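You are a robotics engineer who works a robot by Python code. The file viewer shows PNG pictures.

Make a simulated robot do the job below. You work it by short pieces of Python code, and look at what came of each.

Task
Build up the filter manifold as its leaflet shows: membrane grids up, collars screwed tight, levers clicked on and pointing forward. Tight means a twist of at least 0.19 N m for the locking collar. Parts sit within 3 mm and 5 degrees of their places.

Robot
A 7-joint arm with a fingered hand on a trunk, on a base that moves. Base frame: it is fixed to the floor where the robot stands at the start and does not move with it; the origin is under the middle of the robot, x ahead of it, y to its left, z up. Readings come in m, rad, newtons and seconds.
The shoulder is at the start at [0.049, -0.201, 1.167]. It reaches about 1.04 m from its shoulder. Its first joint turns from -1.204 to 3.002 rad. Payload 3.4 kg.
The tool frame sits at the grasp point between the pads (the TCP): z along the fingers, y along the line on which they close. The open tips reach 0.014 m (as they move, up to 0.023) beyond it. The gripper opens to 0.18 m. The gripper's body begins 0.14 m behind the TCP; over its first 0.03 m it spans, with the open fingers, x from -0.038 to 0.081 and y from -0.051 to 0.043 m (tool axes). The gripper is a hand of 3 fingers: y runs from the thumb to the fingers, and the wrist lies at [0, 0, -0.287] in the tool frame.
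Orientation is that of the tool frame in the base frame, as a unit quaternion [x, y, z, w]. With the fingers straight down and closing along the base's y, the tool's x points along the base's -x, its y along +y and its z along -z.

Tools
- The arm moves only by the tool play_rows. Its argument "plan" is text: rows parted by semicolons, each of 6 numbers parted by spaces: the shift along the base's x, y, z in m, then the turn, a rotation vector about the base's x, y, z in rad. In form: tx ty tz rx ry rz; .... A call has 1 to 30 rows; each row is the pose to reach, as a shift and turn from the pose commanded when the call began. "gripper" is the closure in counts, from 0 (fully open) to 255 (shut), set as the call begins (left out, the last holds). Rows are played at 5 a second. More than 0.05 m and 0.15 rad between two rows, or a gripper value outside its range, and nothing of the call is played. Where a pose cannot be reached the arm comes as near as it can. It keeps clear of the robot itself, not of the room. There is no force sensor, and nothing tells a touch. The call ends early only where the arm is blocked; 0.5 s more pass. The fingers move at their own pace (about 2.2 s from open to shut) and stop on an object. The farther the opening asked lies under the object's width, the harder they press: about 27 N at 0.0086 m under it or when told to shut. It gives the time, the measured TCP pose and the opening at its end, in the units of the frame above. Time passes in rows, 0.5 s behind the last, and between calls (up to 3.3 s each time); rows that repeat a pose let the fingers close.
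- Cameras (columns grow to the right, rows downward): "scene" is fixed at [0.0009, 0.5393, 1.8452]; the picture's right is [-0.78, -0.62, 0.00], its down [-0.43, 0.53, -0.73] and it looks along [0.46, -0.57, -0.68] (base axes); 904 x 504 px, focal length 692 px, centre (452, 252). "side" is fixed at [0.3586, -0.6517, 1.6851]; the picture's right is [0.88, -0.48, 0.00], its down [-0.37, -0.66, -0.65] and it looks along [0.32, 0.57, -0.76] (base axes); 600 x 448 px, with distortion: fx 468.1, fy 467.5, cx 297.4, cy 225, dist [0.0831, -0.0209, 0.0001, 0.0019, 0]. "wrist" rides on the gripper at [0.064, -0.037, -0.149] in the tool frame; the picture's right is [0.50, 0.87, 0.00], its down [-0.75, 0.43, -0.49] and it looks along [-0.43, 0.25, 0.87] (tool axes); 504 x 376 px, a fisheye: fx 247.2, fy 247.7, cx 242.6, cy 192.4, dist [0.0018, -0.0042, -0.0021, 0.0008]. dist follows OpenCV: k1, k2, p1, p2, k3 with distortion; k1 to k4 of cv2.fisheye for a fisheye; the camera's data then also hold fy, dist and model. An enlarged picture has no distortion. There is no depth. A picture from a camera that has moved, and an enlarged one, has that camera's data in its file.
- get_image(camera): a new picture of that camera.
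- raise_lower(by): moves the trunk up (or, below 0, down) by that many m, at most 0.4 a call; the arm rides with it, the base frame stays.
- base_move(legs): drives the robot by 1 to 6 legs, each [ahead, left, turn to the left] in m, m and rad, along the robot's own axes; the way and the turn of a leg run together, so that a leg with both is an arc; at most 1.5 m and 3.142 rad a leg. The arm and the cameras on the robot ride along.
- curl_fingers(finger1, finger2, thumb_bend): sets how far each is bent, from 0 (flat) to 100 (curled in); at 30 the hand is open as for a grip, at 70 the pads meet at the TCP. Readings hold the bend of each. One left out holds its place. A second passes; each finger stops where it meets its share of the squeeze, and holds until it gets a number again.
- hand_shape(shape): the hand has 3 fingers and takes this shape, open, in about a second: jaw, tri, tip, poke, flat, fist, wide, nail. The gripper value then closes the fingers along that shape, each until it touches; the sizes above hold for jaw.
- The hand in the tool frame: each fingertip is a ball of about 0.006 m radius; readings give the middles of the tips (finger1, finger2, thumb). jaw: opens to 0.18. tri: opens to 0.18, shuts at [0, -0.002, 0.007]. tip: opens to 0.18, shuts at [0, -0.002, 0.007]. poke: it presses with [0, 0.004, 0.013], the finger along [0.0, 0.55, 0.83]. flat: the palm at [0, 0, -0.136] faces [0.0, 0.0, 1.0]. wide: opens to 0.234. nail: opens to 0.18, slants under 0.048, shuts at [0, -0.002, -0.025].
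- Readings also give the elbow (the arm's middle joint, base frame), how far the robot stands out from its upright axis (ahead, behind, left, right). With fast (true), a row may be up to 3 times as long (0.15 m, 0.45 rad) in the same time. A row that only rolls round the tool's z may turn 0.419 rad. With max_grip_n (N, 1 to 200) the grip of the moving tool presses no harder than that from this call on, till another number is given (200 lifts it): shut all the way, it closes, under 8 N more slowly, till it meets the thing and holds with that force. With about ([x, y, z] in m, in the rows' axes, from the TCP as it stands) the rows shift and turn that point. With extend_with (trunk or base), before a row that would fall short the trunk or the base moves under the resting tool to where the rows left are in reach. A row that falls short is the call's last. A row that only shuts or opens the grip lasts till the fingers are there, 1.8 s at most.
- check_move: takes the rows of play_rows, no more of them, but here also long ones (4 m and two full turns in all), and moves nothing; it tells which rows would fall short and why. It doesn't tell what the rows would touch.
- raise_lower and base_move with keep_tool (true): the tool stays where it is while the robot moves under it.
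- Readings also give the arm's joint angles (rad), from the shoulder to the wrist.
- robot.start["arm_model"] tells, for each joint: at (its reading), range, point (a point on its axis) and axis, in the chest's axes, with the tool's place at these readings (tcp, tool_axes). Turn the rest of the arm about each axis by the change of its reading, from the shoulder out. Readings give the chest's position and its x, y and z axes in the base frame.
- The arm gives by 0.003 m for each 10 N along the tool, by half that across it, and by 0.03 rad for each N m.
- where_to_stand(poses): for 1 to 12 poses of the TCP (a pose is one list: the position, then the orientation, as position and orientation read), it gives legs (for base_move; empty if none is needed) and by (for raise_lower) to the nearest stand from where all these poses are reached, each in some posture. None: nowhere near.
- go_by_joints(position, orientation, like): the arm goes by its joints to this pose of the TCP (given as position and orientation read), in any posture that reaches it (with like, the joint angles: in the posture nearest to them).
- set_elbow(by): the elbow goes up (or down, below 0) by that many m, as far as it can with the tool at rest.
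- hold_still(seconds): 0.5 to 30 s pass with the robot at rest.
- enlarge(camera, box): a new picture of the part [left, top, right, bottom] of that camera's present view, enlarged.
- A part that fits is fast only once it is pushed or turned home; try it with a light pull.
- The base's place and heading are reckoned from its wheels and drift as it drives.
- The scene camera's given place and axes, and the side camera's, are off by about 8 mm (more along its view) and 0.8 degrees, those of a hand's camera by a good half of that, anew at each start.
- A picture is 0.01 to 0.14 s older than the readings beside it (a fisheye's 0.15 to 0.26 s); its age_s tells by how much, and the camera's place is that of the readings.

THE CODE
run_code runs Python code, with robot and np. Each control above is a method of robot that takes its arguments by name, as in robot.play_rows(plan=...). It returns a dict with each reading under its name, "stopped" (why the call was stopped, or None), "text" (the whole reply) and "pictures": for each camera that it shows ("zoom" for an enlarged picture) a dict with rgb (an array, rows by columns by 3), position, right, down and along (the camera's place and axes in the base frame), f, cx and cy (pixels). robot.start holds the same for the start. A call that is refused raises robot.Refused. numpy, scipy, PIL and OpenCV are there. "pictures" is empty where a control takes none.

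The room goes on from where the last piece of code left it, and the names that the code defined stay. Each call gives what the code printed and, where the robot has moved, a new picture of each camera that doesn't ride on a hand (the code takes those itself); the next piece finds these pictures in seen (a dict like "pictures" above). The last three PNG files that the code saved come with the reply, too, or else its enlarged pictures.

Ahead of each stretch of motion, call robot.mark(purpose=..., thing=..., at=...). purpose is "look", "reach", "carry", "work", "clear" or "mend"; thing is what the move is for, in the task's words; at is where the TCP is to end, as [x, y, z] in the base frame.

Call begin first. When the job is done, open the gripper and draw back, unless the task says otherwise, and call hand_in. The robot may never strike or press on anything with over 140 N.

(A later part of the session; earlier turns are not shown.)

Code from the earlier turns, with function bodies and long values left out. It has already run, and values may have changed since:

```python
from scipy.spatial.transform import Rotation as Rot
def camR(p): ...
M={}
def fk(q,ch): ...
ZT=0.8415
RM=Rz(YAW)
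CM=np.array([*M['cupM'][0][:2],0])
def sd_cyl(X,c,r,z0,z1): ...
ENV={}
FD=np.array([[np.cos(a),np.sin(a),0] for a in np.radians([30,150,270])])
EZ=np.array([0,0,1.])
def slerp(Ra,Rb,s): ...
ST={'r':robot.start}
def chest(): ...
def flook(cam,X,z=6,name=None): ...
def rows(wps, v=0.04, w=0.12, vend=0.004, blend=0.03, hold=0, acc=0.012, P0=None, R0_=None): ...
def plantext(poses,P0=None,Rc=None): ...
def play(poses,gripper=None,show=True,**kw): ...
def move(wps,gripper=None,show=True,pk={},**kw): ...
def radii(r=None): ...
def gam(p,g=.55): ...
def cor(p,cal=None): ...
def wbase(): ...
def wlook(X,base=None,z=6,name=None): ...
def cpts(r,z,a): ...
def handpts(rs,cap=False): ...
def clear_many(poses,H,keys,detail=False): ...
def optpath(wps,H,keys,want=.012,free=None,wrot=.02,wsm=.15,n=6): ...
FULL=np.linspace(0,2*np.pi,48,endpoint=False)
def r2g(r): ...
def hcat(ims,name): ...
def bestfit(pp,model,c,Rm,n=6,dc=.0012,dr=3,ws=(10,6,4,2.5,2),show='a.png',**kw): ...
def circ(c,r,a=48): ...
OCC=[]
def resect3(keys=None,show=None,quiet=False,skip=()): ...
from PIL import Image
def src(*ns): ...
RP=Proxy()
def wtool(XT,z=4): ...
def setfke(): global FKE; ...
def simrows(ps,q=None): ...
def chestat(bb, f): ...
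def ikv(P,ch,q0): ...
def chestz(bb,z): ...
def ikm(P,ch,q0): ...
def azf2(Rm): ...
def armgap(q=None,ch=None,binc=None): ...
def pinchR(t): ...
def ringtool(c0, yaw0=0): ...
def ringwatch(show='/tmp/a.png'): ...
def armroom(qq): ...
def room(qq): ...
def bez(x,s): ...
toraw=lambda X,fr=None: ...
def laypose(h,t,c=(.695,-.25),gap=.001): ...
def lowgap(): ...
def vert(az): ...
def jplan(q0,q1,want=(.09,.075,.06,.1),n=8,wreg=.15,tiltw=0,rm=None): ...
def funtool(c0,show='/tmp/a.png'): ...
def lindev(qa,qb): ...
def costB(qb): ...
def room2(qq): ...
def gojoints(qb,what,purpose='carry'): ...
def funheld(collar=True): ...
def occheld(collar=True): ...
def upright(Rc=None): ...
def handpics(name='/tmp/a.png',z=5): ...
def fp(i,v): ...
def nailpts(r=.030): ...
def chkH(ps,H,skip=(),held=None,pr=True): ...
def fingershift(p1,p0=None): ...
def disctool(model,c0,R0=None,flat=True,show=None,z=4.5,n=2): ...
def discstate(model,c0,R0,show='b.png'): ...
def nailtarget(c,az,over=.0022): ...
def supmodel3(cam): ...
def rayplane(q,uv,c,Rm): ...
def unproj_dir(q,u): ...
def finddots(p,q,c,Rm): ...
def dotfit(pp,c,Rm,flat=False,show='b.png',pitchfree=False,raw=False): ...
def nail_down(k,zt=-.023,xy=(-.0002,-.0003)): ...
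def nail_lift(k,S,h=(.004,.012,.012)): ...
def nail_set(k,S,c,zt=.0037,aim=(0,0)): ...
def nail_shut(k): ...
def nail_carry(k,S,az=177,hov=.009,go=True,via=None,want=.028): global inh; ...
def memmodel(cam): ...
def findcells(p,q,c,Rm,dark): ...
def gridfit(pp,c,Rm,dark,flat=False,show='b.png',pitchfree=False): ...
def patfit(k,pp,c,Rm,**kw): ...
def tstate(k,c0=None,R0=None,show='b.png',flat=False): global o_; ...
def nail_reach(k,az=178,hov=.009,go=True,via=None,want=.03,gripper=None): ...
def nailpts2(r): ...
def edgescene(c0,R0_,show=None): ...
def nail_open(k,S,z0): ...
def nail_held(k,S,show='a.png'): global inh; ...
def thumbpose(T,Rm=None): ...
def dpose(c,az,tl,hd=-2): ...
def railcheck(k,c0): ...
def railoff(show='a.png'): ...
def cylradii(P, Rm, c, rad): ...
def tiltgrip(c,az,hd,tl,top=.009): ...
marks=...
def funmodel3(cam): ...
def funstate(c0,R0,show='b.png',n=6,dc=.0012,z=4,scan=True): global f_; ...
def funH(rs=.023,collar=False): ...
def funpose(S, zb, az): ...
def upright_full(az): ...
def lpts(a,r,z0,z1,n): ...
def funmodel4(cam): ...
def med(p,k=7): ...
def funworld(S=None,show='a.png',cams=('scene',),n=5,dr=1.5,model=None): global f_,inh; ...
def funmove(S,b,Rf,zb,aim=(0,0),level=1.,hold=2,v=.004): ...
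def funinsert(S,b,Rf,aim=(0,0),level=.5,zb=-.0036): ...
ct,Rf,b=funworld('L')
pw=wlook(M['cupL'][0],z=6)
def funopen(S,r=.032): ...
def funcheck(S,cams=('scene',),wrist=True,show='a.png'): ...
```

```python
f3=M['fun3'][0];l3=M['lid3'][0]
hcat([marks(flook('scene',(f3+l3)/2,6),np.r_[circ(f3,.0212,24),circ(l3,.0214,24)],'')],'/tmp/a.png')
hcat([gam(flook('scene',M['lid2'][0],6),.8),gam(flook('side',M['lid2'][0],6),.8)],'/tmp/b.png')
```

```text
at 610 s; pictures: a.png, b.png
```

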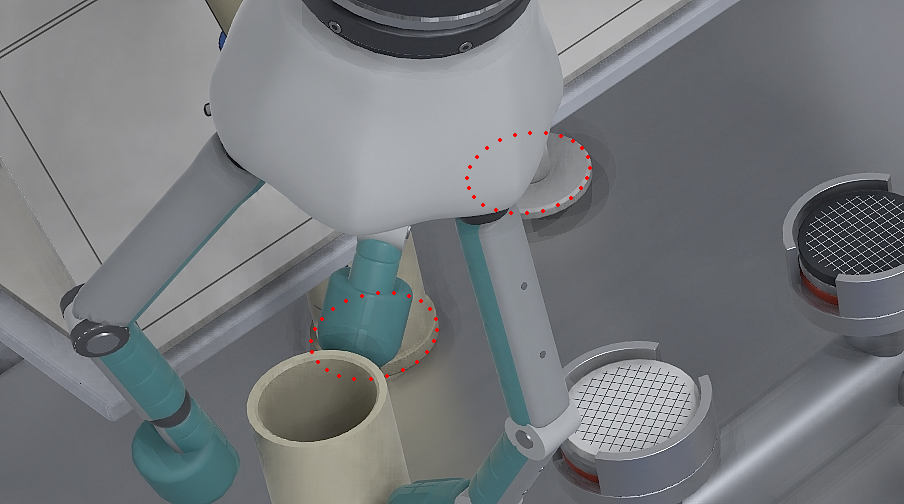

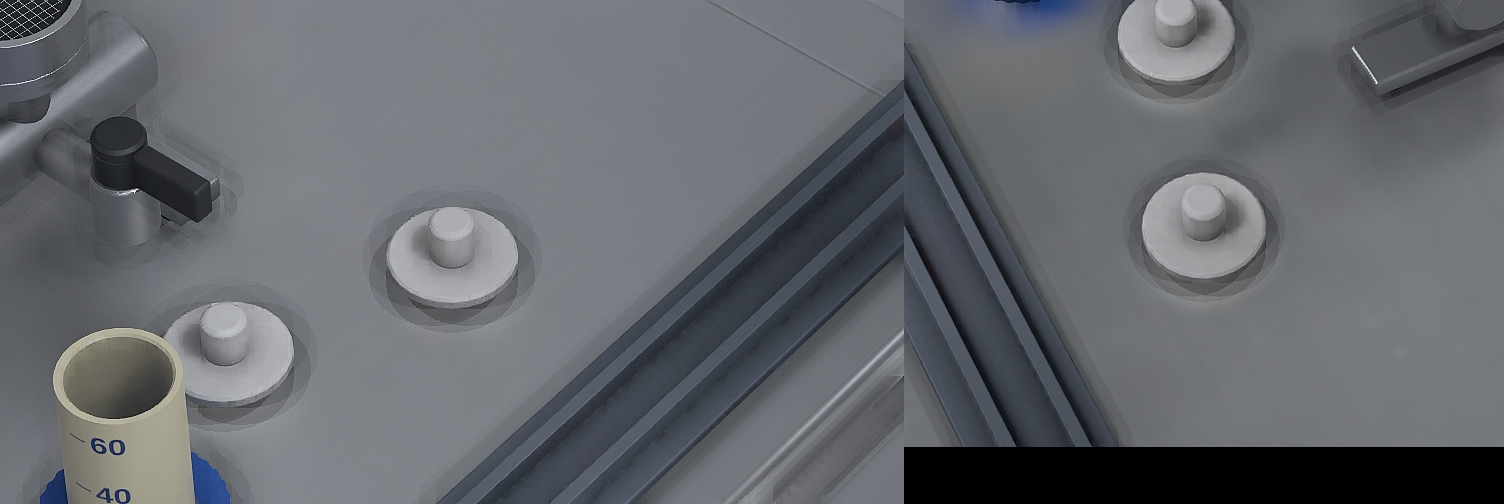

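```python
def sideori(hd,tl,single,side):
    # hand axis from heading/tilt; digit 'single' points horizontally to the left (+1) or right (-1) as seen along the fingers
    h=np.radians(hd);t=np.radians(tl);z=-np.array([np.sin(t)*np.cos(h),np.sin(t)*np.sin(h),np.cos(t)]);left=np.cross([0,0,1.],z);left/=np.linalg.norm(left)
    a=left*side;A=np.c_[a,np.cross(z,a),z];B=np.c_[FD[single],np.cross(EZ,FD[single]),EZ];return A@B.T
def pinchpose(c,zc,hd,tl,single,side,rp=.009,rad=.025):
    Rm=sideori(hd,tl,single,side);rs=np.full(3,rp);rs[single]=2*rad-rp/2
    P=np.array([c[0],c[1],zc])-Rm@(EZ*.0072+FD[single]*(rad-rp/2));return P,Rm,rs
def bigwrist(H,r=.066): return (np.r_[H[0],[EZ*-.287]],np.r_[H[1],r],H[2]+['wrist2'])
def cm(P,Rm,H,keys):
    X=H[0]@Rm.T+P;D=np.array([(ENV[k](X) if k!='table' else np.where(X[:,1]>-.385,X[:,2]-ZT,np.hypot(np.maximum(X[:,2]-ZT,0),X[:,1]+.385)))-H[1] for k in keys]);a,b=np.unravel_index(D.argmin(),D.shape);return round(float(D[a,b])*1000,1),keys[a],H[2][b]
keys3=['table','shelf','leaflet','wall','tube','foot-1','cupM','cupR','cupL','funL','valveR','levR','levM','lid1','lid2','fun1']
for withlid in (False,True):
  res=[]
  for single in range(3):
    for side in (1,-1):
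        rs=np.full(3,.009);rs[single]=.0455+.008;H=bigwrist(handpts(rs));best=[]
        for hd in range(175,285,5):
            for tl in range(62,92,3):
                for zc in (.897,.905,.912,.92):
                    P,Rm,_=pinchpose(f3,zc,hd,tl,single,side);best.append((cm(P,Rm,H,keys3+['lid3']*withlid),hd,tl,zc))
        best.sort(key=lambda b:-b[0][0]);print(withlid,single,side,best[:3])
```

```text
False 0 1 [((3.5, 'tube', 'cam'), 225, 77, 0.905), ((3.1, 'tube', 'cam'), 225, 80, 0.92), ((2.9, 'shelf', 'wrist2'), 230, 83, 0.92)]
False 0 -1 [((2.7, 'shelf', 'cam'), 245, 86, 0.905), ((2.7, 'shelf', 'cam'), 250, 86, 0.905), ((2.7, 'shelf', 'cam'), 255, 86, 0.905)]
False 1 1 [((19.8, 'table', 'f0a'), 225, 86, 0.92), ((16.1, 'table', 'f0a'), 225, 83, 0.912), ((14.6, 'shelf', 'wrist2'), 230, 86, 0.92)]
False 1 -1 [((9.3, 'table', 'wrist2'), 250, 89, 0.92), ((9.3, 'table', 'wrist2'), 265, 89, 0.92), ((9.3, 'table', 'wrist2'), 270, 89, 0.92)]
False 2 1 [((10.1, 'shelf', 'cam'), 220, 86, 0.912), ((8.6, 'tube', 'palm'), 220, 89, 0.92), ((6.7, 'shelf', 'cam'), 220, 83, 0.905)]
False 2 -1 [((10.2, 'table', 'cam'), 235, 83, 0.92), ((7.5, 'shelf', 'wrist2'), 235, 80, 0.912), ((6.4, 'cupR', 'palm'), 230, 71, 0.897)]
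True 0 1 [((3.5, 'tube', 'cam'), 225, 77, 0.905), ((3.1, 'tube', 'cam'), 225, 80, 0.92), ((2.9, 'shelf', 'wrist2'), 230, 83, 0.92)]
True 0 -1 [((2.7, 'shelf', 'cam'), 245, 86, 0.905), ((2.7, 'shelf', 'cam'), 250, 86, 0.905), ((2.7, 'shelf', 'cam'), 255, 86, 0.905)]
True 1 1 [((11.0, 'cupR', 'palm'), 220, 80, 0.912), ((10.9, 'lid3', 'f0b'), 225, 83, 0.92), ((10.6, 'cupR', 'palm'), 220, 83, 0.912)]
True 1 -1 [((9.3, 'table', 'wrist2'), 250, 89, 0.92), ((9.3, 'table', 'wrist2'), 265, 89, 0.92), ((9.3, 'table', 'wrist2'), 270, 89, 0.92)]
True 2 1 [((8.6, 'tube', 'palm'), 220, 89, 0.92), ((7.8, 'lid3', 'f1b'), 220, 86, 0.912), ((6.7, 'shelf', 'cam'), 220, 86, 0.92)]
True 2 -1 [((10.2, 'table', 'cam'), 235, 83, 0.92), ((7.5, 'shelf', 'wrist2'), 235, 80, 0.912), ((6.4, 'cupR', 'palm'), 230, 71, 0.897)]
at 610 s; pictures: none, as the robot has not moved
```

```python
def upori(hd,tl,third):
    # digit 'third' points up; the other two pinch along a level line
    h=np.radians(hd);t=np.radians(tl);z=-np.array([np.sin(t)*np.cos(h),np.sin(t)*np.sin(h),np.cos(t)]);left=np.cross([0,0,1.],z);left/=np.linalg.norm(left)
    a=np.cross(z,left);A=np.c_[a,np.cross(z,a),z];B=np.c_[FD[third],np.cross(EZ,FD[third]),EZ];return A@B.T
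def knobpose(c,zc,hd,tl,third,rad=.0135):
    Rm=upori(hd,tl,third);r=rad/.866;P=np.array([c[0],c[1],zc])-Rm@(EZ*.0072-FD[third]*r/2);return P,Rm,r
for third in range(3):
    best=[]
    for r3 in (.016,):
        rs=np.full(3,.0156+.006);rs[third]=r3;H=bigwrist(handpts(rs))
        for hd in range(180,285,5):
            for tl in range(56,88,2):
                P,Rm,_=knobpose(l3,ZT+.0205,hd,tl,third);best.append((cm(P,Rm,H,keys3+['fun3']),hd,tl,r3))
    best.sort(key=lambda b:-b[0][0]);print(third,best[:4])
p=flook('side',M['lid2'][0],6);c=M['lid2'][0]
hcat([marks(p,np.r_[circ(c,.0214,24),circ(c,.0075,16),circ(c+[0,0,.0155],.0075,16)],'')[150:320,220:400].repeat(4,0).repeat(4,1),marks(flook('scene',c,6),np.r_[circ(c,.0214,24),circ(c-[0,0,.004],.0214,24),circ(c,.0075,16),circ(c+[0,0,.0155],.0075,16)],'')[165:335,360:540].repeat(4,0).repeat(4,1)],'/tmp/a.png')
```

```text
0 [((9.5, 'table', 'f1b'), 200, 66, 0.016), ((9.5, 'table', 'f1b'), 205, 66, 0.016), ((9.5, 'table', 'f1b'), 210, 66, 0.016), ((9.5, 'table', 'f1b'), 215, 66, 0.016)]
1 [((9.5, 'table', 'f0b'), 200, 66, 0.016), ((9.5, 'table', 'f0b'), 205, 66, 0.016), ((9.5, 'table', 'f0b'), 210, 66, 0.016), ((9.5, 'table', 'f0b'), 215, 66, 0.016)]
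2 [((7.6, 'shelf', 'cam'), 200, 68, 0.016), ((7.6, 'shelf', 'cam'), 220, 68, 0.016), ((7.1, 'table', 'f0b'), 200, 70, 0.016), ((7.1, 'table', 'f0b'), 205, 70, 0.016)]
at 610 s; pictures: a.png
```

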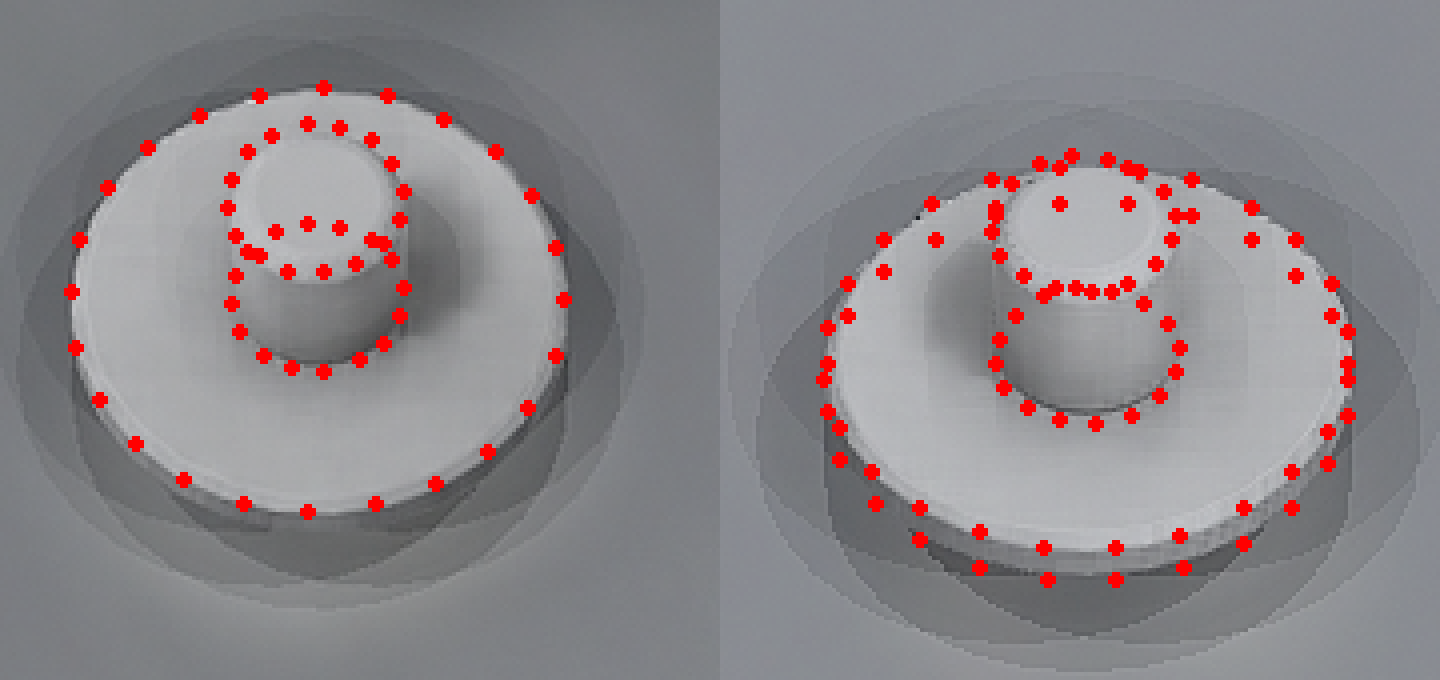

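```python
ENV['table2']=lambda X:np.where(X[...,1]>-.385,X[...,2]-ZT,np.hypot(np.maximum(X[...,2]-ZT,0),X[...,1]+.385))
def report(ps,H,keys):
    for k in keys:
        m=min((c,i) for i,c in enumerate(clear_many(ps,H,[k],True)))
        if m[0][0]<30: print('%s %.0f %s@%d'%(k,m[0][0],m[0][2],m[1]),end=' | ')
    print(len(ps),'rows')
keysA=[k for k in ENV if k not in('table',)]
Pk,Rk,rk=knobpose(l3,ZT+.0215,216,69,2);print(Pk,rk)
Hk=bigwrist(handpts([.0205,.0205,.018]));report([(Pk,Rk)],Hk,keysA)
hv=np.array([np.cos(np.radians(216)),np.sin(np.radians(216)),0])
P0=ST['cP'];R0_=ST['cR'];ax0=-R0_[:,2]
Rmid=upori(216,62,2);Ppre=np.array([.745,-.275,.905])
wA=[(P0+[-.004,0,.030],R0_),(P0+[-.045,-.03,.045],slerp(R0_,Rk,.08)),(np.array([.675,-.14,1.03]),slerp(R0_,Rmid,.55)),(np.array([.70,-.26,.945]),Rmid),(Ppre,upori(216,67,2))]
H32=bigwrist(handpts([.031]*3))
wA=optpath(wA,H32,keysA,want=.03,free=[1,2,3],n=4,wsm=.08,wrot=.05)
psA=rows(wA,v=.04,w=.13,hold=1);report(psA,H32,keysA);print(np.round([p for p,_ in wA],3))
wB=[(Ppre,upori(216,67,2)),(Pk+hv*.13+[0,-.015,.006],Rk),(Pk+hv*.045+[0,0,.002],Rk),(Pk,Rk)]
wB=optpath(wB,Hk,[k for k in keysA if k!='lid3'],want=.014,free=[1],n=5,wrot=.3)
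psB=rows(wB[1:],v=.02,acc=.006,P0=Ppre,R0_=wB[0][1]);report(psB,Hk,keysA);print(np.round([p for p,_ in wB],3))
print(RP.check_move(plan=plantext(psA[1::2]+psB[::2]+[psB[-1]]))['text'])
setfke();q=None
for P,R_ in psA[::3]+psB[::4]+[psB[-1]]:
    q,e=simrows([(P,R_)],q);J=fk(q,chest())[2];print(q.round(2),round(e,4),J[3].round(2),J[5].round(2))
```

```text
[ 0.9132 -0.1354  0.8812] 0.01558891454965358
shelf 9 cam@0 | leaflet 6 cam@0 | lid3 2 f0c@0 | table2 9 f0b@0 | 1 rows
funL 3 f0c@0 | 17 rows
[[ 0.729  0.082  1.05 ]
 [ 0.71  -0.016  1.082]
 [ 0.708 -0.109  1.053]
 [ 0.721 -0.195  0.987]
 [ 0.745 -0.275  0.905]]
shelf 7 cam@9 | leaflet 2 cam@12 | tube 14 f1a@8 | foot-1 10 f1b@8 | lid3 2 f0c@14 | table2 9 f0b@14 | 15 rows
[[ 0.745 -0.275  0.905]
 [ 0.812 -0.218  0.883]
 [ 0.877 -0.162  0.883]
 [ 0.913 -0.135  0.881]]
every row is in reach
fingertips at the last pose, as now bent (base frame): [[0.921, -0.139, 0.865], [0.889, -0.096, 0.865], [0.918, -0.108, 0.908]]
[ 2.15  0.12 -1.85  1.34 -1.35  1.3   0.06] 0.0 [ 0.52 -0.26  1.33] [0.64 0.07 1.3 ]
[ 2.22  0.4  -1.81  1.63 -1.4   1.2   0.18] 0.0003 [ 0.49 -0.37  1.35] [ 0.6  -0.03  1.33]
[ 2.19  0.84 -1.82  1.98 -1.59  0.97  0.3 ] 0.0004 [ 0.42 -0.52  1.3 ] [ 0.56 -0.19  1.28]
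[ 2.04  1.21 -1.91  2.11 -1.79  0.63  0.26] 0.0003 [ 0.33 -0.6   1.21] [ 0.53 -0.31  1.17]
[ 1.86  1.38 -2.06  2.   -1.71  0.17  0.  ] 0.0017 [ 0.28 -0.62  1.17] [ 0.53 -0.4   1.06]
[ 2.2   1.3  -2.54  1.94 -1.95 -0.08  0.32] 0.0031 [ 0.29 -0.62  1.2 ] [ 0.53 -0.42  1.02]
[ 2.15  1.29 -2.49  1.93 -1.92 -0.08  0.3 ] 0.0003 [ 0.3  -0.62  1.2 ] [ 0.53 -0.42  1.02]
[ 1.99  1.08 -2.47  1.8  -1.45 -0.25 -0.1 ] 0.0021 [ 0.37 -0.58  1.2 ] [ 0.58 -0.38  1.  ]
[ 1.91  0.88 -2.43  1.66 -1.3  -0.31 -0.13] 0.0003 [ 0.43 -0.54  1.2 ] [ 0.64 -0.33  0.99]
[ 1.85  0.73 -2.36  1.5  -1.29 -0.29 -0.05] 0.0003 [ 0.48 -0.49  1.19] [ 0.69 -0.29  0.99]
[ 1.84  0.71 -2.35  1.46 -1.31 -0.28 -0.02] 0.0001 [ 0.48 -0.48  1.19] [ 0.7  -0.29  0.99]
at 610 s; pictures: scene, side
```

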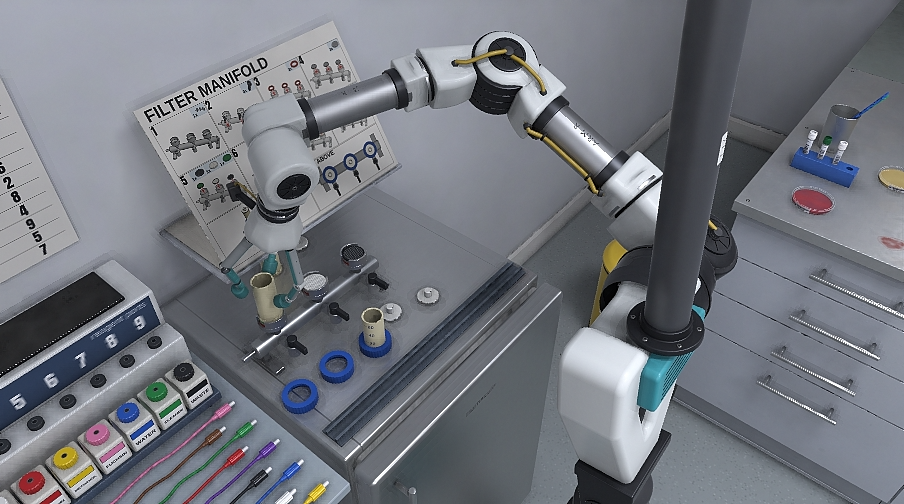

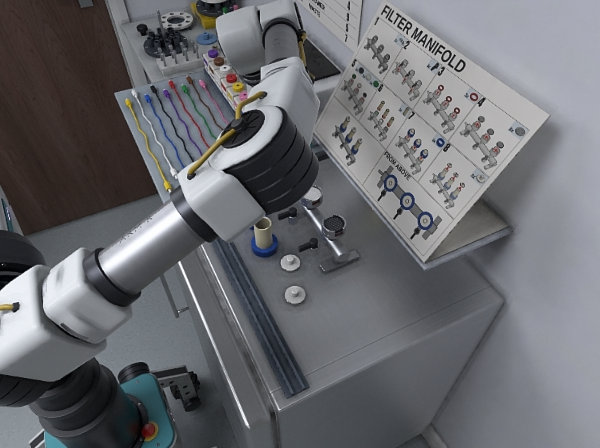

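```python
_lf=ENV['leaflet'];ENV['leaflet']=lambda X,f=_lf:np.maximum(f(X),1.011-X[...,2])
wA=[(P0+[-.003,0,.030],R0_),(np.array([.695,.0,1.075]),slerp(R0_,Rk,.15)),(np.array([.685,-.12,1.045]),slerp(R0_,Rmid,.55)),(np.array([.705,-.225,.965]),Rmid),(Ppre,upori(216,67,2))]
psA=rows(wA,v=.036,w=.11,acc=.008,hold=2);report(psA,H32,keysA)
r=RP.check_move(plan=plantext(psA))['text'].split('\n')[0];print(r)
if r.startswith('every'):
    RP.mark(purpose='reach',thing='lid under the shelf',at=[float(v) for v in Pk]);play(psA);print(ST['r']['elbow'])
    resect3()
    hcat([marks(wlook(l3,z=5),np.r_[circ(l3,.0214,24),circ(l3+[0,0,.0155],.0073,12)],''),marks(wlook(f3+[0,0,.04],z=3.5),np.r_[circ(f3,.0212,24),circ(f3+[0,0,.0825],.019,24)],''),gam(wbase(),.8)],'/tmp/a.png')
```

```text
funL 3 f0c@0 | 21 rows
every row is in reach
t 614.8 stop None P [ 0.7464 -0.2791  0.904 ] open 0.049 bend [59.0, 59.0, 59.0] q [1.0, 1.41, -1.36, 1.95, -0.99, 0.04, -0.88] | err mm [ 1.4 -4.1 -1. ] deg [ 0.06  0.06 -0.12]
[0.2463, -0.634, 1.1129]
resect 0.77 ['lid2 39/47', 'lid1 34/48'] true-cmd mm [-0.7 -2.8 -1.1] deg [ 0.03  0.06 -0.27] true-read [-2.1  1.3 -0.1]
at 615 s; pictures: scene, side, a.png
```

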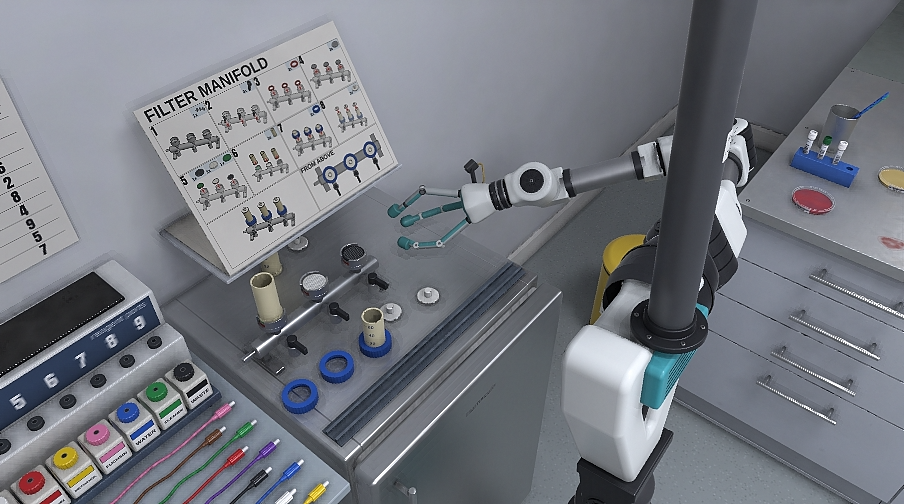

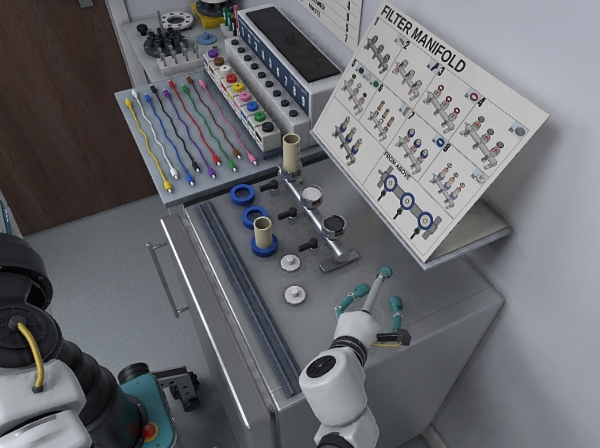

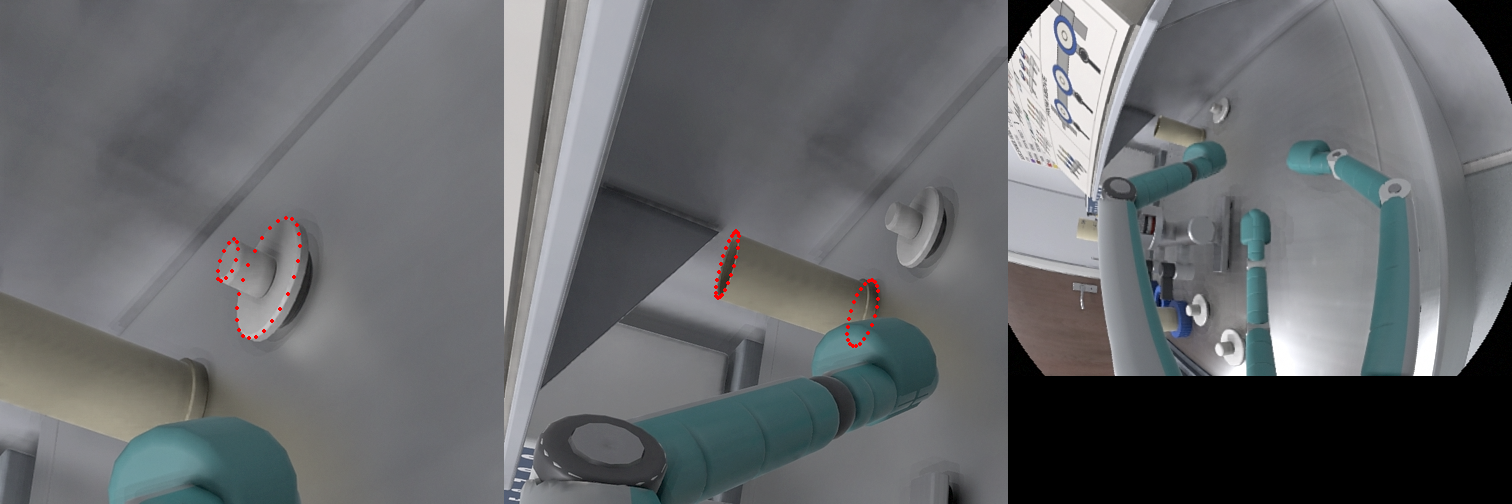

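```python
b=wbase();Image.fromarray(gam(b,.7)).resize((1260,940),Image.LANCZOS).save('/tmp/a.png')
z=RP.enlarge(camera='wrist',box=[100,0,300,150])['pictures']['zoom']['rgb'];Image.fromarray(z).resize((1008,752)).save('/tmp/b.png')
hcat([gam(flook('side',np.array([.9,-.33,.97]),3),.7),gam(flook('scene',np.array([.85,.1,.97]),3),.7)],'/tmp/c.png')
```

```text
at 615 s; pictures: a.png, b.png, c.png
```

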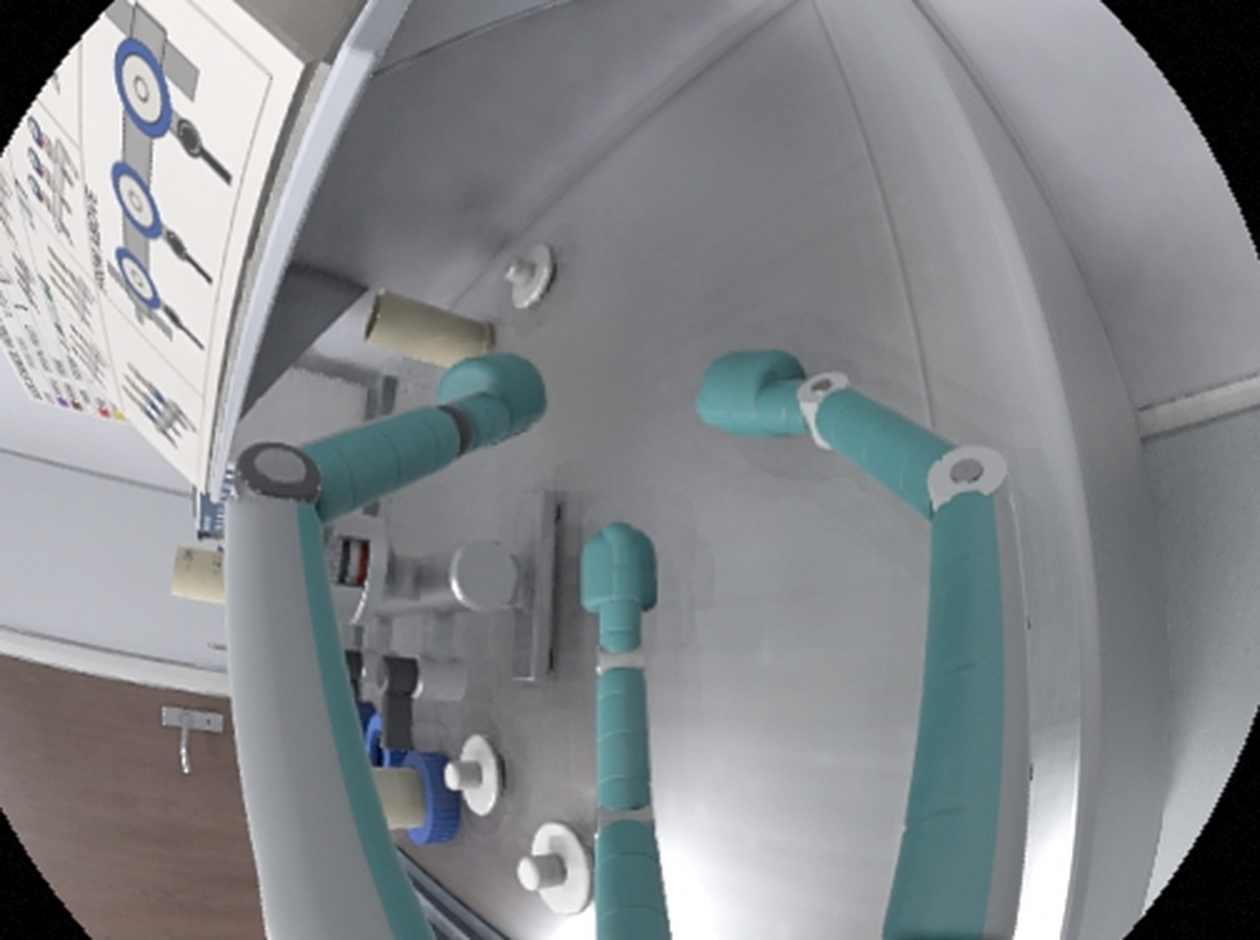

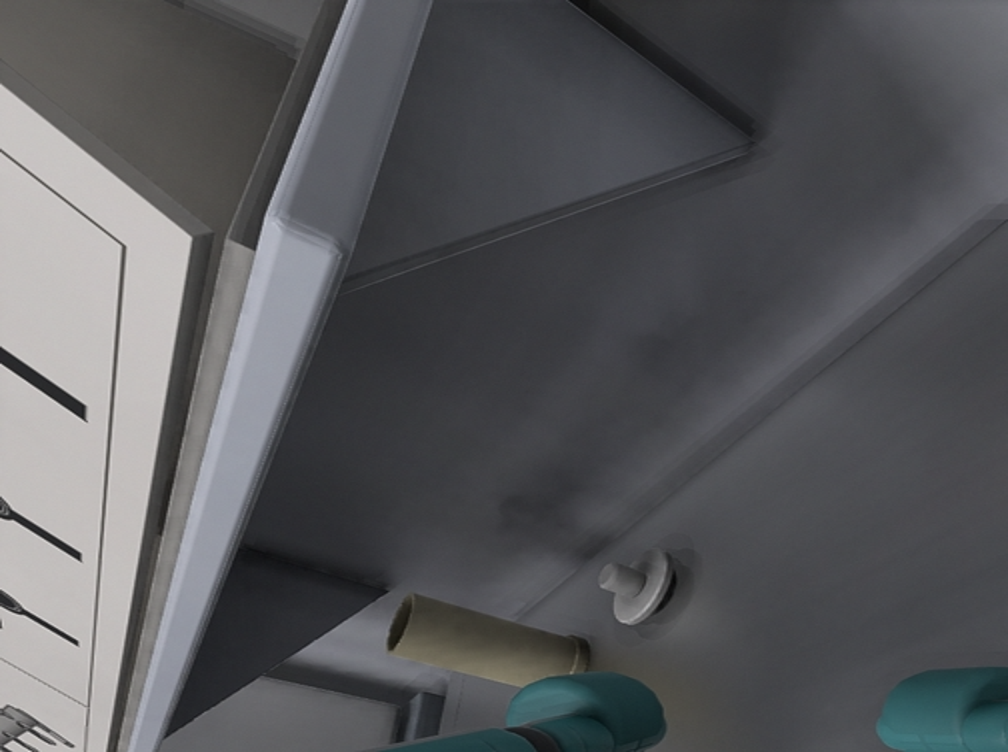

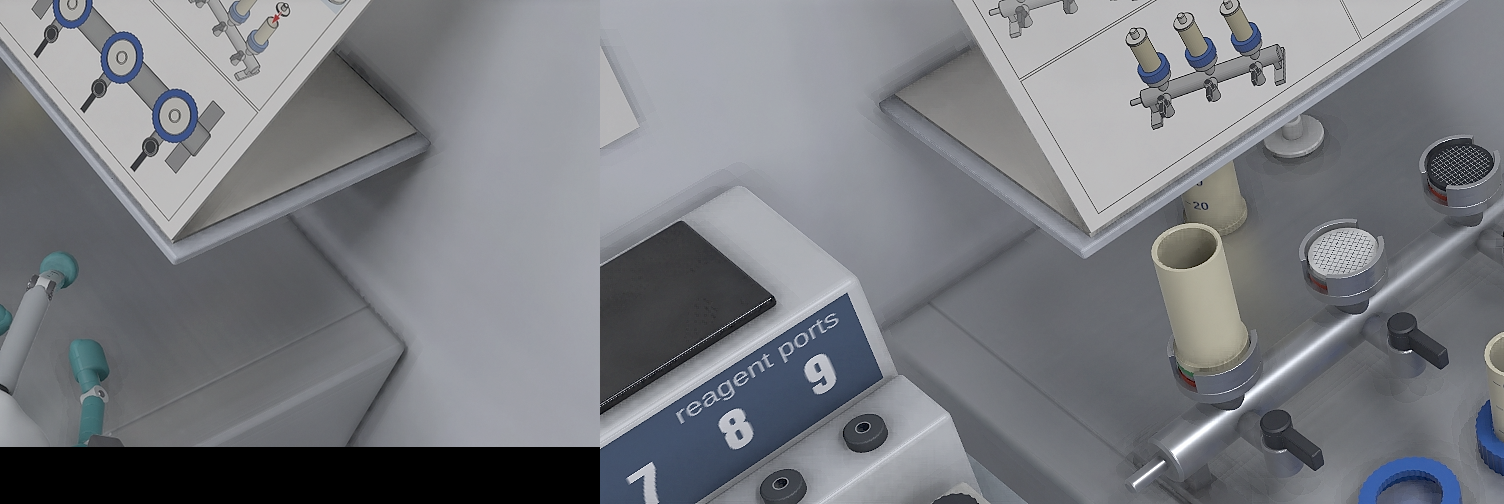

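```python
zp=RP.enlarge(camera='wrist',box=[100,0,300,150])['pictures']['zoom'];print({k:(v if k!='rgb' else v.shape) for k,v in zp.items()})
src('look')
def rays(uv):
    b=wbase();bc=cor(b)
    d=np.array([unproj_dir(zp,u) for u in uv]);Rn=camR(b) if 'camR' in globals() else None
    A=np.array([b['right'],b['down'],b['along']]);B=np.array([bc['right'],bc['down'],bc['along']]);return np.array(bc['position']),d@A.T@B
C,D=rays(np.array([[755,145],[340,290],[388,590],[165,738],[575,2]])/2)
Cm=(C-CM)@RM;Dm=D@RM
for i,j in ((0,1),(2,3)):
    t=(.25-Cm[0])/Dm[i,0];A=Cm+t*Dm[i];t=(A[1]-Cm[1])/Dm[j,1];B=Cm+t*Dm[j];print(A.round(4),B.round(4),'meets shelf at x',(A[0]+(B[0]-A[0])*(1.002-A[2])/(B[2]-A[2])).round(4))
print(CM)
```

```text
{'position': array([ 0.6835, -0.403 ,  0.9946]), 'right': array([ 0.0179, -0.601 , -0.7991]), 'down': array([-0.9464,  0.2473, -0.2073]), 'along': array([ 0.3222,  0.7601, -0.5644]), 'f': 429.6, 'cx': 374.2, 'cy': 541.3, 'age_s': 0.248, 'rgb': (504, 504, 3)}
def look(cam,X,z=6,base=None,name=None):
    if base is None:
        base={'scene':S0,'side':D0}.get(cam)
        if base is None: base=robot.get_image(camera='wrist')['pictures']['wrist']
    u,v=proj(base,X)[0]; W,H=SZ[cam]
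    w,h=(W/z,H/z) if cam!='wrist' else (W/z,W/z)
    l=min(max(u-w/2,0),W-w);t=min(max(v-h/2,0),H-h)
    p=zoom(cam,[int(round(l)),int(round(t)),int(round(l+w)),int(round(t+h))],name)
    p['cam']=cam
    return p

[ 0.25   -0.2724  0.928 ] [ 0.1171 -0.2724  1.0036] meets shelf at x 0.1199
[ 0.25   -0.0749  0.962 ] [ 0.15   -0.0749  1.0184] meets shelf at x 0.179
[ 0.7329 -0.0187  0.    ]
at 615 s; pictures: 3184_zoom.png
```

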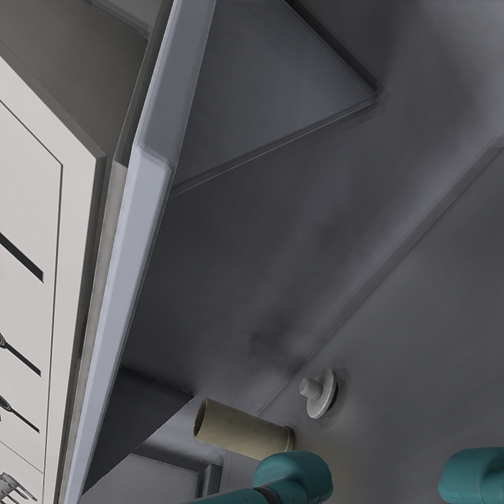

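```python
C,D=rays(np.array([[377,98],[170,194],[194,394],[83,494]]))
Cm=(C-CM)@RM;Dm=D@RM
for wx in (.25,.26):
  for i,j in ((0,1),(2,3)):
    t=(wx-Cm[0])/Dm[i,0];A=Cm+t*Dm[i];t=(A[1]-Cm[1])/Dm[j,1];B=Cm+t*Dm[j];print(A.round(4),B.round(4),'meets shelf at x',(A[0]+(B[0]-A[0])*(1.002-A[2])/(B[2]-A[2])).round(4))
```

```text
[ 0.25   -0.2644  0.9221] [ 0.1084 -0.2644  1.0004] meets shelf at x 0.1055
[0.25   0.0613 0.9245] [0.1095 0.0613 1.0002] meets shelf at x 0.1062
[ 0.26   -0.2602  0.9192] [ 0.1135 -0.2602  1.0002] meets shelf at x 0.1103
[0.26   0.077  0.9217] [0.1146 0.077  1.0001] meets shelf at x 0.111
at 615 s; pictures: none, as the robot has not moved
```

```python
def bracket(X,y0):
    Y=(X-CM)@RM;n=np.array([-(1.002-.918),-(.26-.105)]);n/=np.linalg.norm(n);a=(Y[...,0]-.105)*n[0]+(Y[...,2]-1.002)*n[1];a=np.maximum(a,Y[...,2]-1.002);b=np.abs(Y[...,1]-y0)-.005
    return np.hypot(np.maximum(a,0),np.maximum(b,0))+np.minimum(np.maximum(a,b),0)
ENV['brR']=lambda X:bracket(X,-.262);ENV['brL']=lambda X:bracket(X,.078)
keysA=[k for k in ENV if k!='table']
for hd in (204,208,212,216,220):
    for tl in (69,71):
        Pk,Rk,rk=knobpose(l3,ZT+.0212,hd,tl,2);print(hd,tl,end=': ');report([(Pk,Rk)],Hk,keysA)
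rs=np.array([.009,.0535,.009]);Hf=bigwrist(handpts(rs))
for hd in (218,222,226):
    for tl,zc in ((83,.912),(86,.918)):
        P,Rm,_=pinchpose(f3,zc,hd,tl,1,1);print(hd,tl,end=': ');report([(P,Rm)],Hf,[k for k in keysA if k not in('lid3','fun3')])
```

```text
204 69: shelf 10 cam@0 | leaflet 18 cam@0 | tube 16 palm@0 | cupR 21 palm@0 | lid3 1 f0c@0 | table2 9 f0b@0 | brR 24 cam@0 | 1 rows
204 71: shelf 15 cam@0 | leaflet 23 cam@0 | tube 12 palm@0 | foot-1 30 f1a@0 | cupR 20 palm@0 | lid3 1 f0c@0 | table2 8 f0b@0 | brR 28 cam@0 | 1 rows
208 69: shelf 10 cam@0 | leaflet 18 cam@0 | tube 20 palm@0 | lid3 1 f1c@0 | table2 9 f0b@0 | brR 16 cam@0 | 1 rows
208 71: shelf 15 cam@0 | leaflet 23 cam@0 | tube 16 palm@0 | foot-1 30 f1a@0 | lid3 1 f1c@0 | table2 8 f0b@0 | brR 21 cam@0 | 1 rows
212 69: shelf 10 cam@0 | leaflet 18 cam@0 | tube 27 palm@0 | lid3 1 f1c@0 | table2 9 f0b@0 | brR 10 cam@0 | 1 rows
212 71: shelf 15 cam@0 | leaflet 23 cam@0 | tube 24 palm@0 | lid3 1 f0c@0 | table2 8 f0b@0 | brR 15 cam@0 | 1 rows
216 69: shelf 10 cam@0 | leaflet 18 cam@0 | lid3 1 f0c@0 | table2 9 f0b@0 | brR 4 cam@0 | 1 rows
216 71: shelf 15 cam@0 | leaflet 23 cam@0 | lid3 1 f1c@0 | table2 8 f0b@0 | brR 10 cam@0 | 1 rows
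220 69: shelf 10 cam@0 | leaflet 18 cam@0 | lid3 1 f1c@0 | table2 9 f0b@0 | brR -1 cam@0 | 1 rows
220 71: shelf 15 cam@0 | leaflet 23 cam@0 | lid3 1 f0c@0 | table2 8 f0b@0 | brR 5 cam@0 | 1 rows
218 83: shelf 25 f2a@0 | tube 12 palm@0 | cupR 6 palm@0 | table2 16 f0a@0 | 1 rows
218 86: shelf 23 f2a@0 | tube 9 wrist@0 | foot-1 28 palm@0 | cupR 5 palm@0 | table2 18 f0a@0 | 1 rows
222 83: shelf 25 f2a@0 | tube 22 palm@0 | cupR 16 palm@0 | table2 16 f0a@0 | 1 rows
222 86: shelf 23 f2a@0 | tube 19 palm@0 | cupR 16 palm@0 | table2 18 f0a@0 | 1 rows
226 83: shelf 21 wrist2@0 | cupR 27 palm@0 | table2 16 f0a@0 | 1 rows
226 86: shelf 23 f2a@0 | tube 29 palm@0 | cupR 27 palm@0 | table2 18 f0a@0 | 1 rows
at 615 s; pictures: none, as the robot has not moved
```

```python
Pk,Rk,rk=knobpose(l3,ZT+.0215,207,70.5,2);hv=np.array([np.cos(np.radians(207)),np.sin(np.radians(207)),0])
off2=np.array([-.0005,-.0015,-.0005])
Pn=Pk+hv*.042+[0,0,.003]
wB=[(ST['cP'],ST['cR']),(np.array([.79,-.235,.889]),upori(212,70,2)),(np.array([.835,-.19,.885]),upori(209,70.5,2)),(Pn,Rk)]
wB=optpath(wB,Hk,[k for k in keysA if k not in('lid3','table2')],want=.02,free=[1,2],n=5,wrot=.1)
print(np.round([p for p,_ in wB],3))
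psB=rows(wB[1:],v=.018,acc=.006,hold=2);report(psB,Hk,keysA);report(psB[:3],H32,keysA)
r=RP.check_move(plan=plantext(psB+[(Pk,Rk)]))['text'];print(r)
setfke();q=None
for P,R_ in psB[::2]+[(Pk,Rk)]:
    q,e=simrows([(P,R_)],q);print(q.round(2),round(e,4))
```

```text
[[ 0.745 -0.275  0.905]
 [ 0.804 -0.276  0.897]
 [ 0.851 -0.245  0.892]
 [ 0.875 -0.154  0.884]]
shelf 13 cam@14 | leaflet 26 cam@14 | tube 4 f1a@14 | foot-1 11 f1a@13 | lid3 21 f0c@14 | table2 11 f0b@14 | 17 rows
shelf 29 f2b@2 | table2 25 f0b@2 | 3 rows
every row is in reach
fingertips at the last pose, as now bent (base frame): [[0.917, -0.141, 0.864], [0.892, -0.093, 0.865], [0.919, -0.11, 0.909]]
[ 1.08  1.4  -1.44  1.94 -1.02  0.03 -0.83] 0.001
[ 1.11  1.34 -1.46  1.87 -1.02  0.01 -0.82] 0.0002
[ 1.2   1.26 -1.56  1.8  -0.99 -0.04 -0.82] 0.0007
[ 1.32  1.17 -1.72  1.76 -0.88 -0.14 -0.87] 0.0008
[ 1.42  1.09 -1.86  1.76 -0.75 -0.25 -0.95] 0.0006
[ 1.49  1.   -1.96  1.77 -0.62 -0.37 -1.03] 0.0004
[ 1.52  0.93 -2.01  1.78 -0.54 -0.45 -1.07] 0.0002
[ 1.53  0.9  -2.02  1.78 -0.51 -0.48 -1.08] 0.0001
[ 1.53  0.9  -2.02  1.78 -0.51 -0.48 -1.08] 0.0
[ 1.52  0.8  -1.99  1.64 -0.49 -0.44 -1.07] 0.0001
at 615 s; pictures: scene, side
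```

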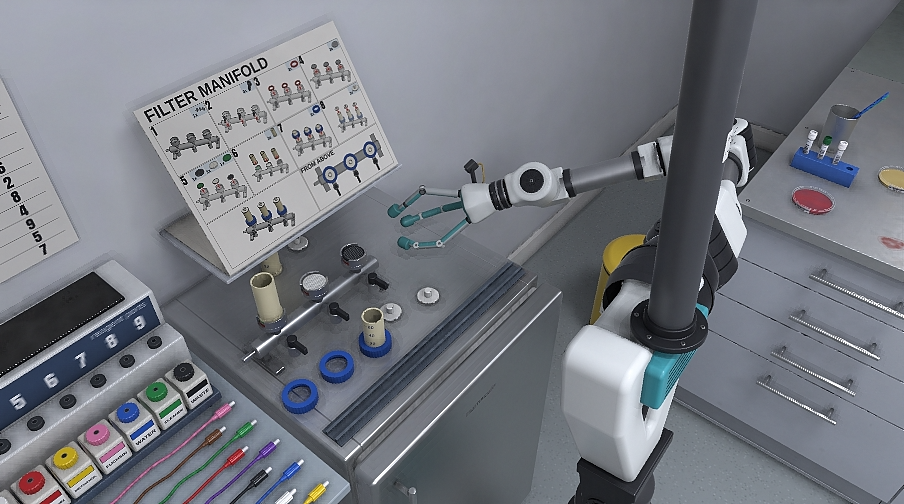

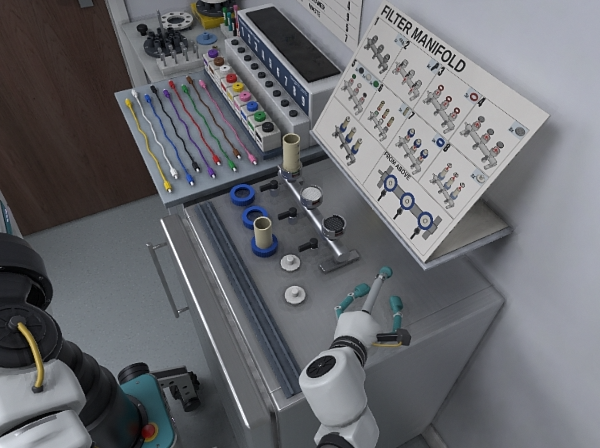

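```python
Pk,Rk,rk=knobpose(l3,ZT+.0215,210.5,70.5,2);hv=np.array([np.cos(np.radians(213)),np.sin(np.radians(213)),0])
Pn=Pk+hv*.040+[0,0,.003];Rn=upori(213,70.5,2)
wB=[(np.array([.795,-.235,.889]),upori(215,70,2)),(np.array([.845,-.188,.885]),upori(214,70.5,2)),(Pn,Rn)]
psB=rows(wB,v=.018,acc=.006,hold=2);report(psB,Hk,keysA);report(psB[:3],H32,keysA)
psC=rows([(Pk+[0,0,.001]+hv*.012,Rk),(Pk,Rk)],v=.008,P0=Pn,R0_=Rn);report(psC,Hk,keysA)
r=RP.check_move(plan=plantext(psB+psC))['text'];print(r)
```

```text
shelf 10 cam@10 | leaflet 19 cam@11 | tube 10 f1a@8 | foot-1 8 f1b@8 | lid3 20 f0c@12 | table2 11 f0b@12 | brR 26 cam@12 | 15 rows
table2 22 f1b@2 | 3 rows
shelf 11 cam@0 | leaflet 19 cam@0 | tube 18 f1a@0 | foot-1 15 f1a@0 | lid3 1 f1c@5 | table2 8 f0b@5 | brR 16 cam@5 | 6 rows
every row is in reach
fingertips at the last pose, as now bent (base frame): [[0.919, -0.141, 0.864], [0.891, -0.095, 0.865], [0.918, -0.11, 0.909]]
at 615 s; pictures: scene, side
```

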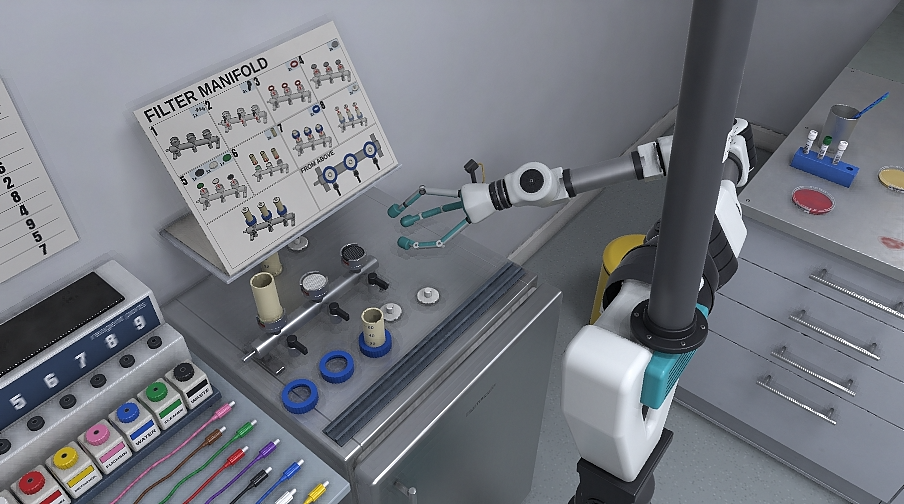

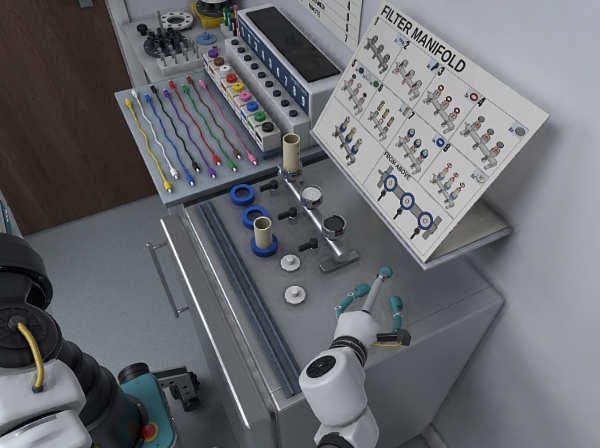

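```python
wB=[(np.array([.798,-.241,.889]),upori(215,70,2)),(np.array([.852,-.195,.8845]),upori(214,70.5,2)),(Pn,Rn)]
psB=rows(wB,v=.018,acc=.006,hold=2);report(psB,Hk,keysA)
play(psB,r2g(.0205-.006));print(radii())
def lidmodel2(cam):
    a0=np.arctan2(cam[1],cam[0]);near=FULL[np.cos(FULL-a0)>.1];side=FULL[np.cos(FULL-a0)>-.75]
    return [cpts(.0214,0,side),cpts(.0214,-.003,near),cpts(.00725,0,near[::2]),lpts(a0+np.pi/2,.00725,.003,.012,6),lpts(a0-np.pi/2,.00725,.003,.012,6)]
def lidtool(c0,R0=None,show='b.png',n=6,dc=.0015,flat=True,z=5):
    global l_
    R0=ST['cR'].T if R0 is None else R0
    o=bestfit([wtool(c0,z)],lidmodel2,np.array(c0),R0,n=n,dc=dc,dr=1e-4,ws=(12,8,5,3,2),rotprior=np.array([1e-4]*3 if flat else [.3,.3,1e-4]),posprior=.006,show=show);l_=o
    T=(np.array(ST['r']['fingertips'])-o[0])@o[1];print('t %.1f lid in tool'%ST['r']['t'],(o[0]*1000).round(1),o[2],'tilt',np.degrees((ST['cR']@o[1])[:2,2]).round(1),'tips: height',(T[:,2]*1000).round(1),'radius',(np.hypot(T[:,0],T[:,1])*1000).round(1));return o
o=lidtool(ST['R'].T@(l3-ST['P']))
print('true-cmd',((l3-ST['cR']@o[0]-ST['cP'])*1000).round(1))
```

```text
shelf 10 cam@10 | leaflet 19 cam@11 | tube 16 f1a@10 | foot-1 10 f1a@10 | lid3 20 f0c@12 | table2 11 f0b@12 | brR 26 cam@12 | 15 rows
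t 618.7 stop None P [ 0.8807 -0.1585  0.8849] open 0.0224 bend [65.0, 65.0, 65.0] q [1.44, 0.94, -1.88, 1.68, -0.69, -0.25, -1.0] | err mm [ 1.4 -1.5  0.8] deg [ 0.12 -0.07  0.17]
(array([0.0175, 0.0168, 0.0163]), array([0.0072, 0.0065, 0.0063]))
t 618.7 lid in tool [-0.4  7.7 48.9] (55, 0.85) tilt [-0. -0.] tips: height [12.8 13.7 36.8] radius [42.7 42.6 32.2]
true-cmd [ 0.9 -0.2 -0.3]
at 619 s; pictures: scene, side, b.png
```

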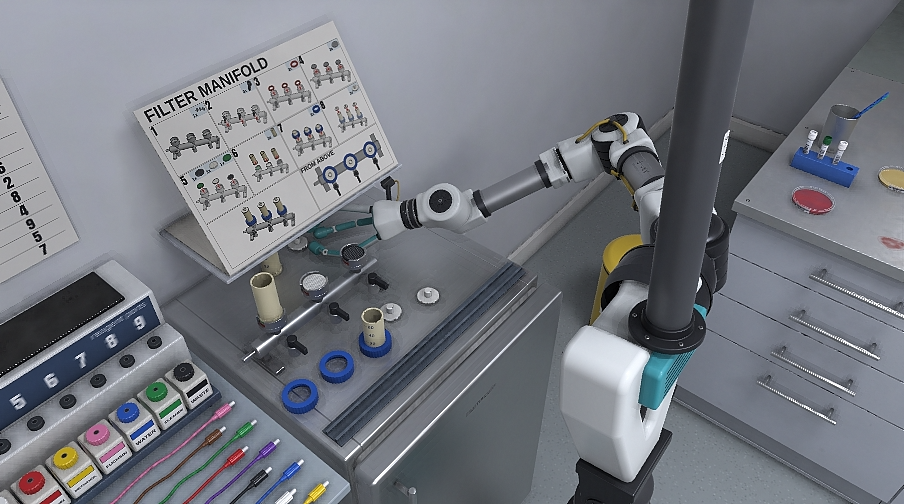

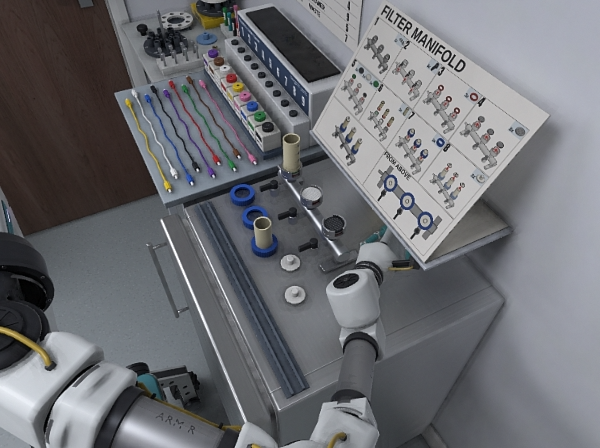

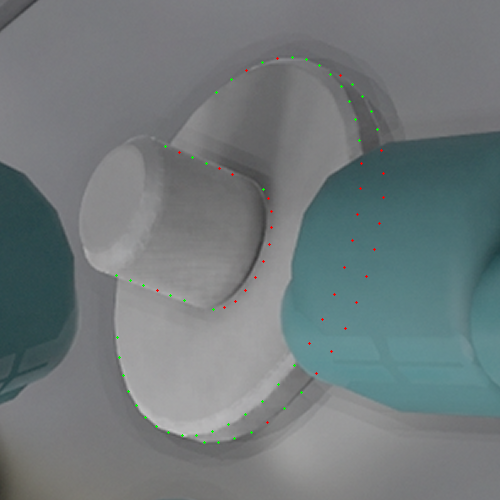

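```python
Pkc=Pk-np.array([.0009,-.0002,-.0003])-[0,0,.0007]
psC=rows([(Pkc+[0,0,.0015]+hv*.014,Rk),(Pkc,Rk)],v=.008,acc=.004,vend=.002,hold=2);report(psC,Hk,keysA)
play(psC,212);print(radii())
o=lidtool(ST['cR'].T@(l3-Pk)-[0,0,0],n=8)
T=(np.array(ST['r']['fingertips'])-o[0])@ST['cR'].T;fw=-np.array([np.cos(np.radians(210.5)),np.sin(np.radians(210.5)),0]);lf=np.cross([0,0,1],fw);print('along',(T@fw*1000).round(1),'left',(T@lf*1000).round(1))
hcat([gam(flook('scene',l3,6),.7)],'/tmp/a.png')
```

```text
shelf 10 cam@0 | leaflet 19 cam@0 | tube 17 f1a@0 | foot-1 13 f1a@0 | lid3 1 f0c@6 | table2 8 f0b@6 | brR 16 cam@6 | 9 rows
t 620.6 stop None P [ 0.9115 -0.1346  0.8817] open 0.0306 bend [63.0, 63.0, 63.0] q [1.48, 0.83, -1.93, 1.6, -0.59, -0.31, -1.02] | err mm [-0.4  0.4  1. ] deg [ 0.2  -0.05  0.34]
(array([0.0221, 0.0218, 0.0213]), array([0.0068, 0.0073, 0.0069]))
t 620.6 lid in tool [ 1.2 18.8 11.7] (46, 0.59) tilt [ 0. -0.] tips: height [ 9.3  8.9 39.4] radius [18.2 20.1  8.9]
along [-1.9 -1.5  8.9] left [-18.1  20.1   1.1]
at 621 s; pictures: scene, side, b.png, a.png
```

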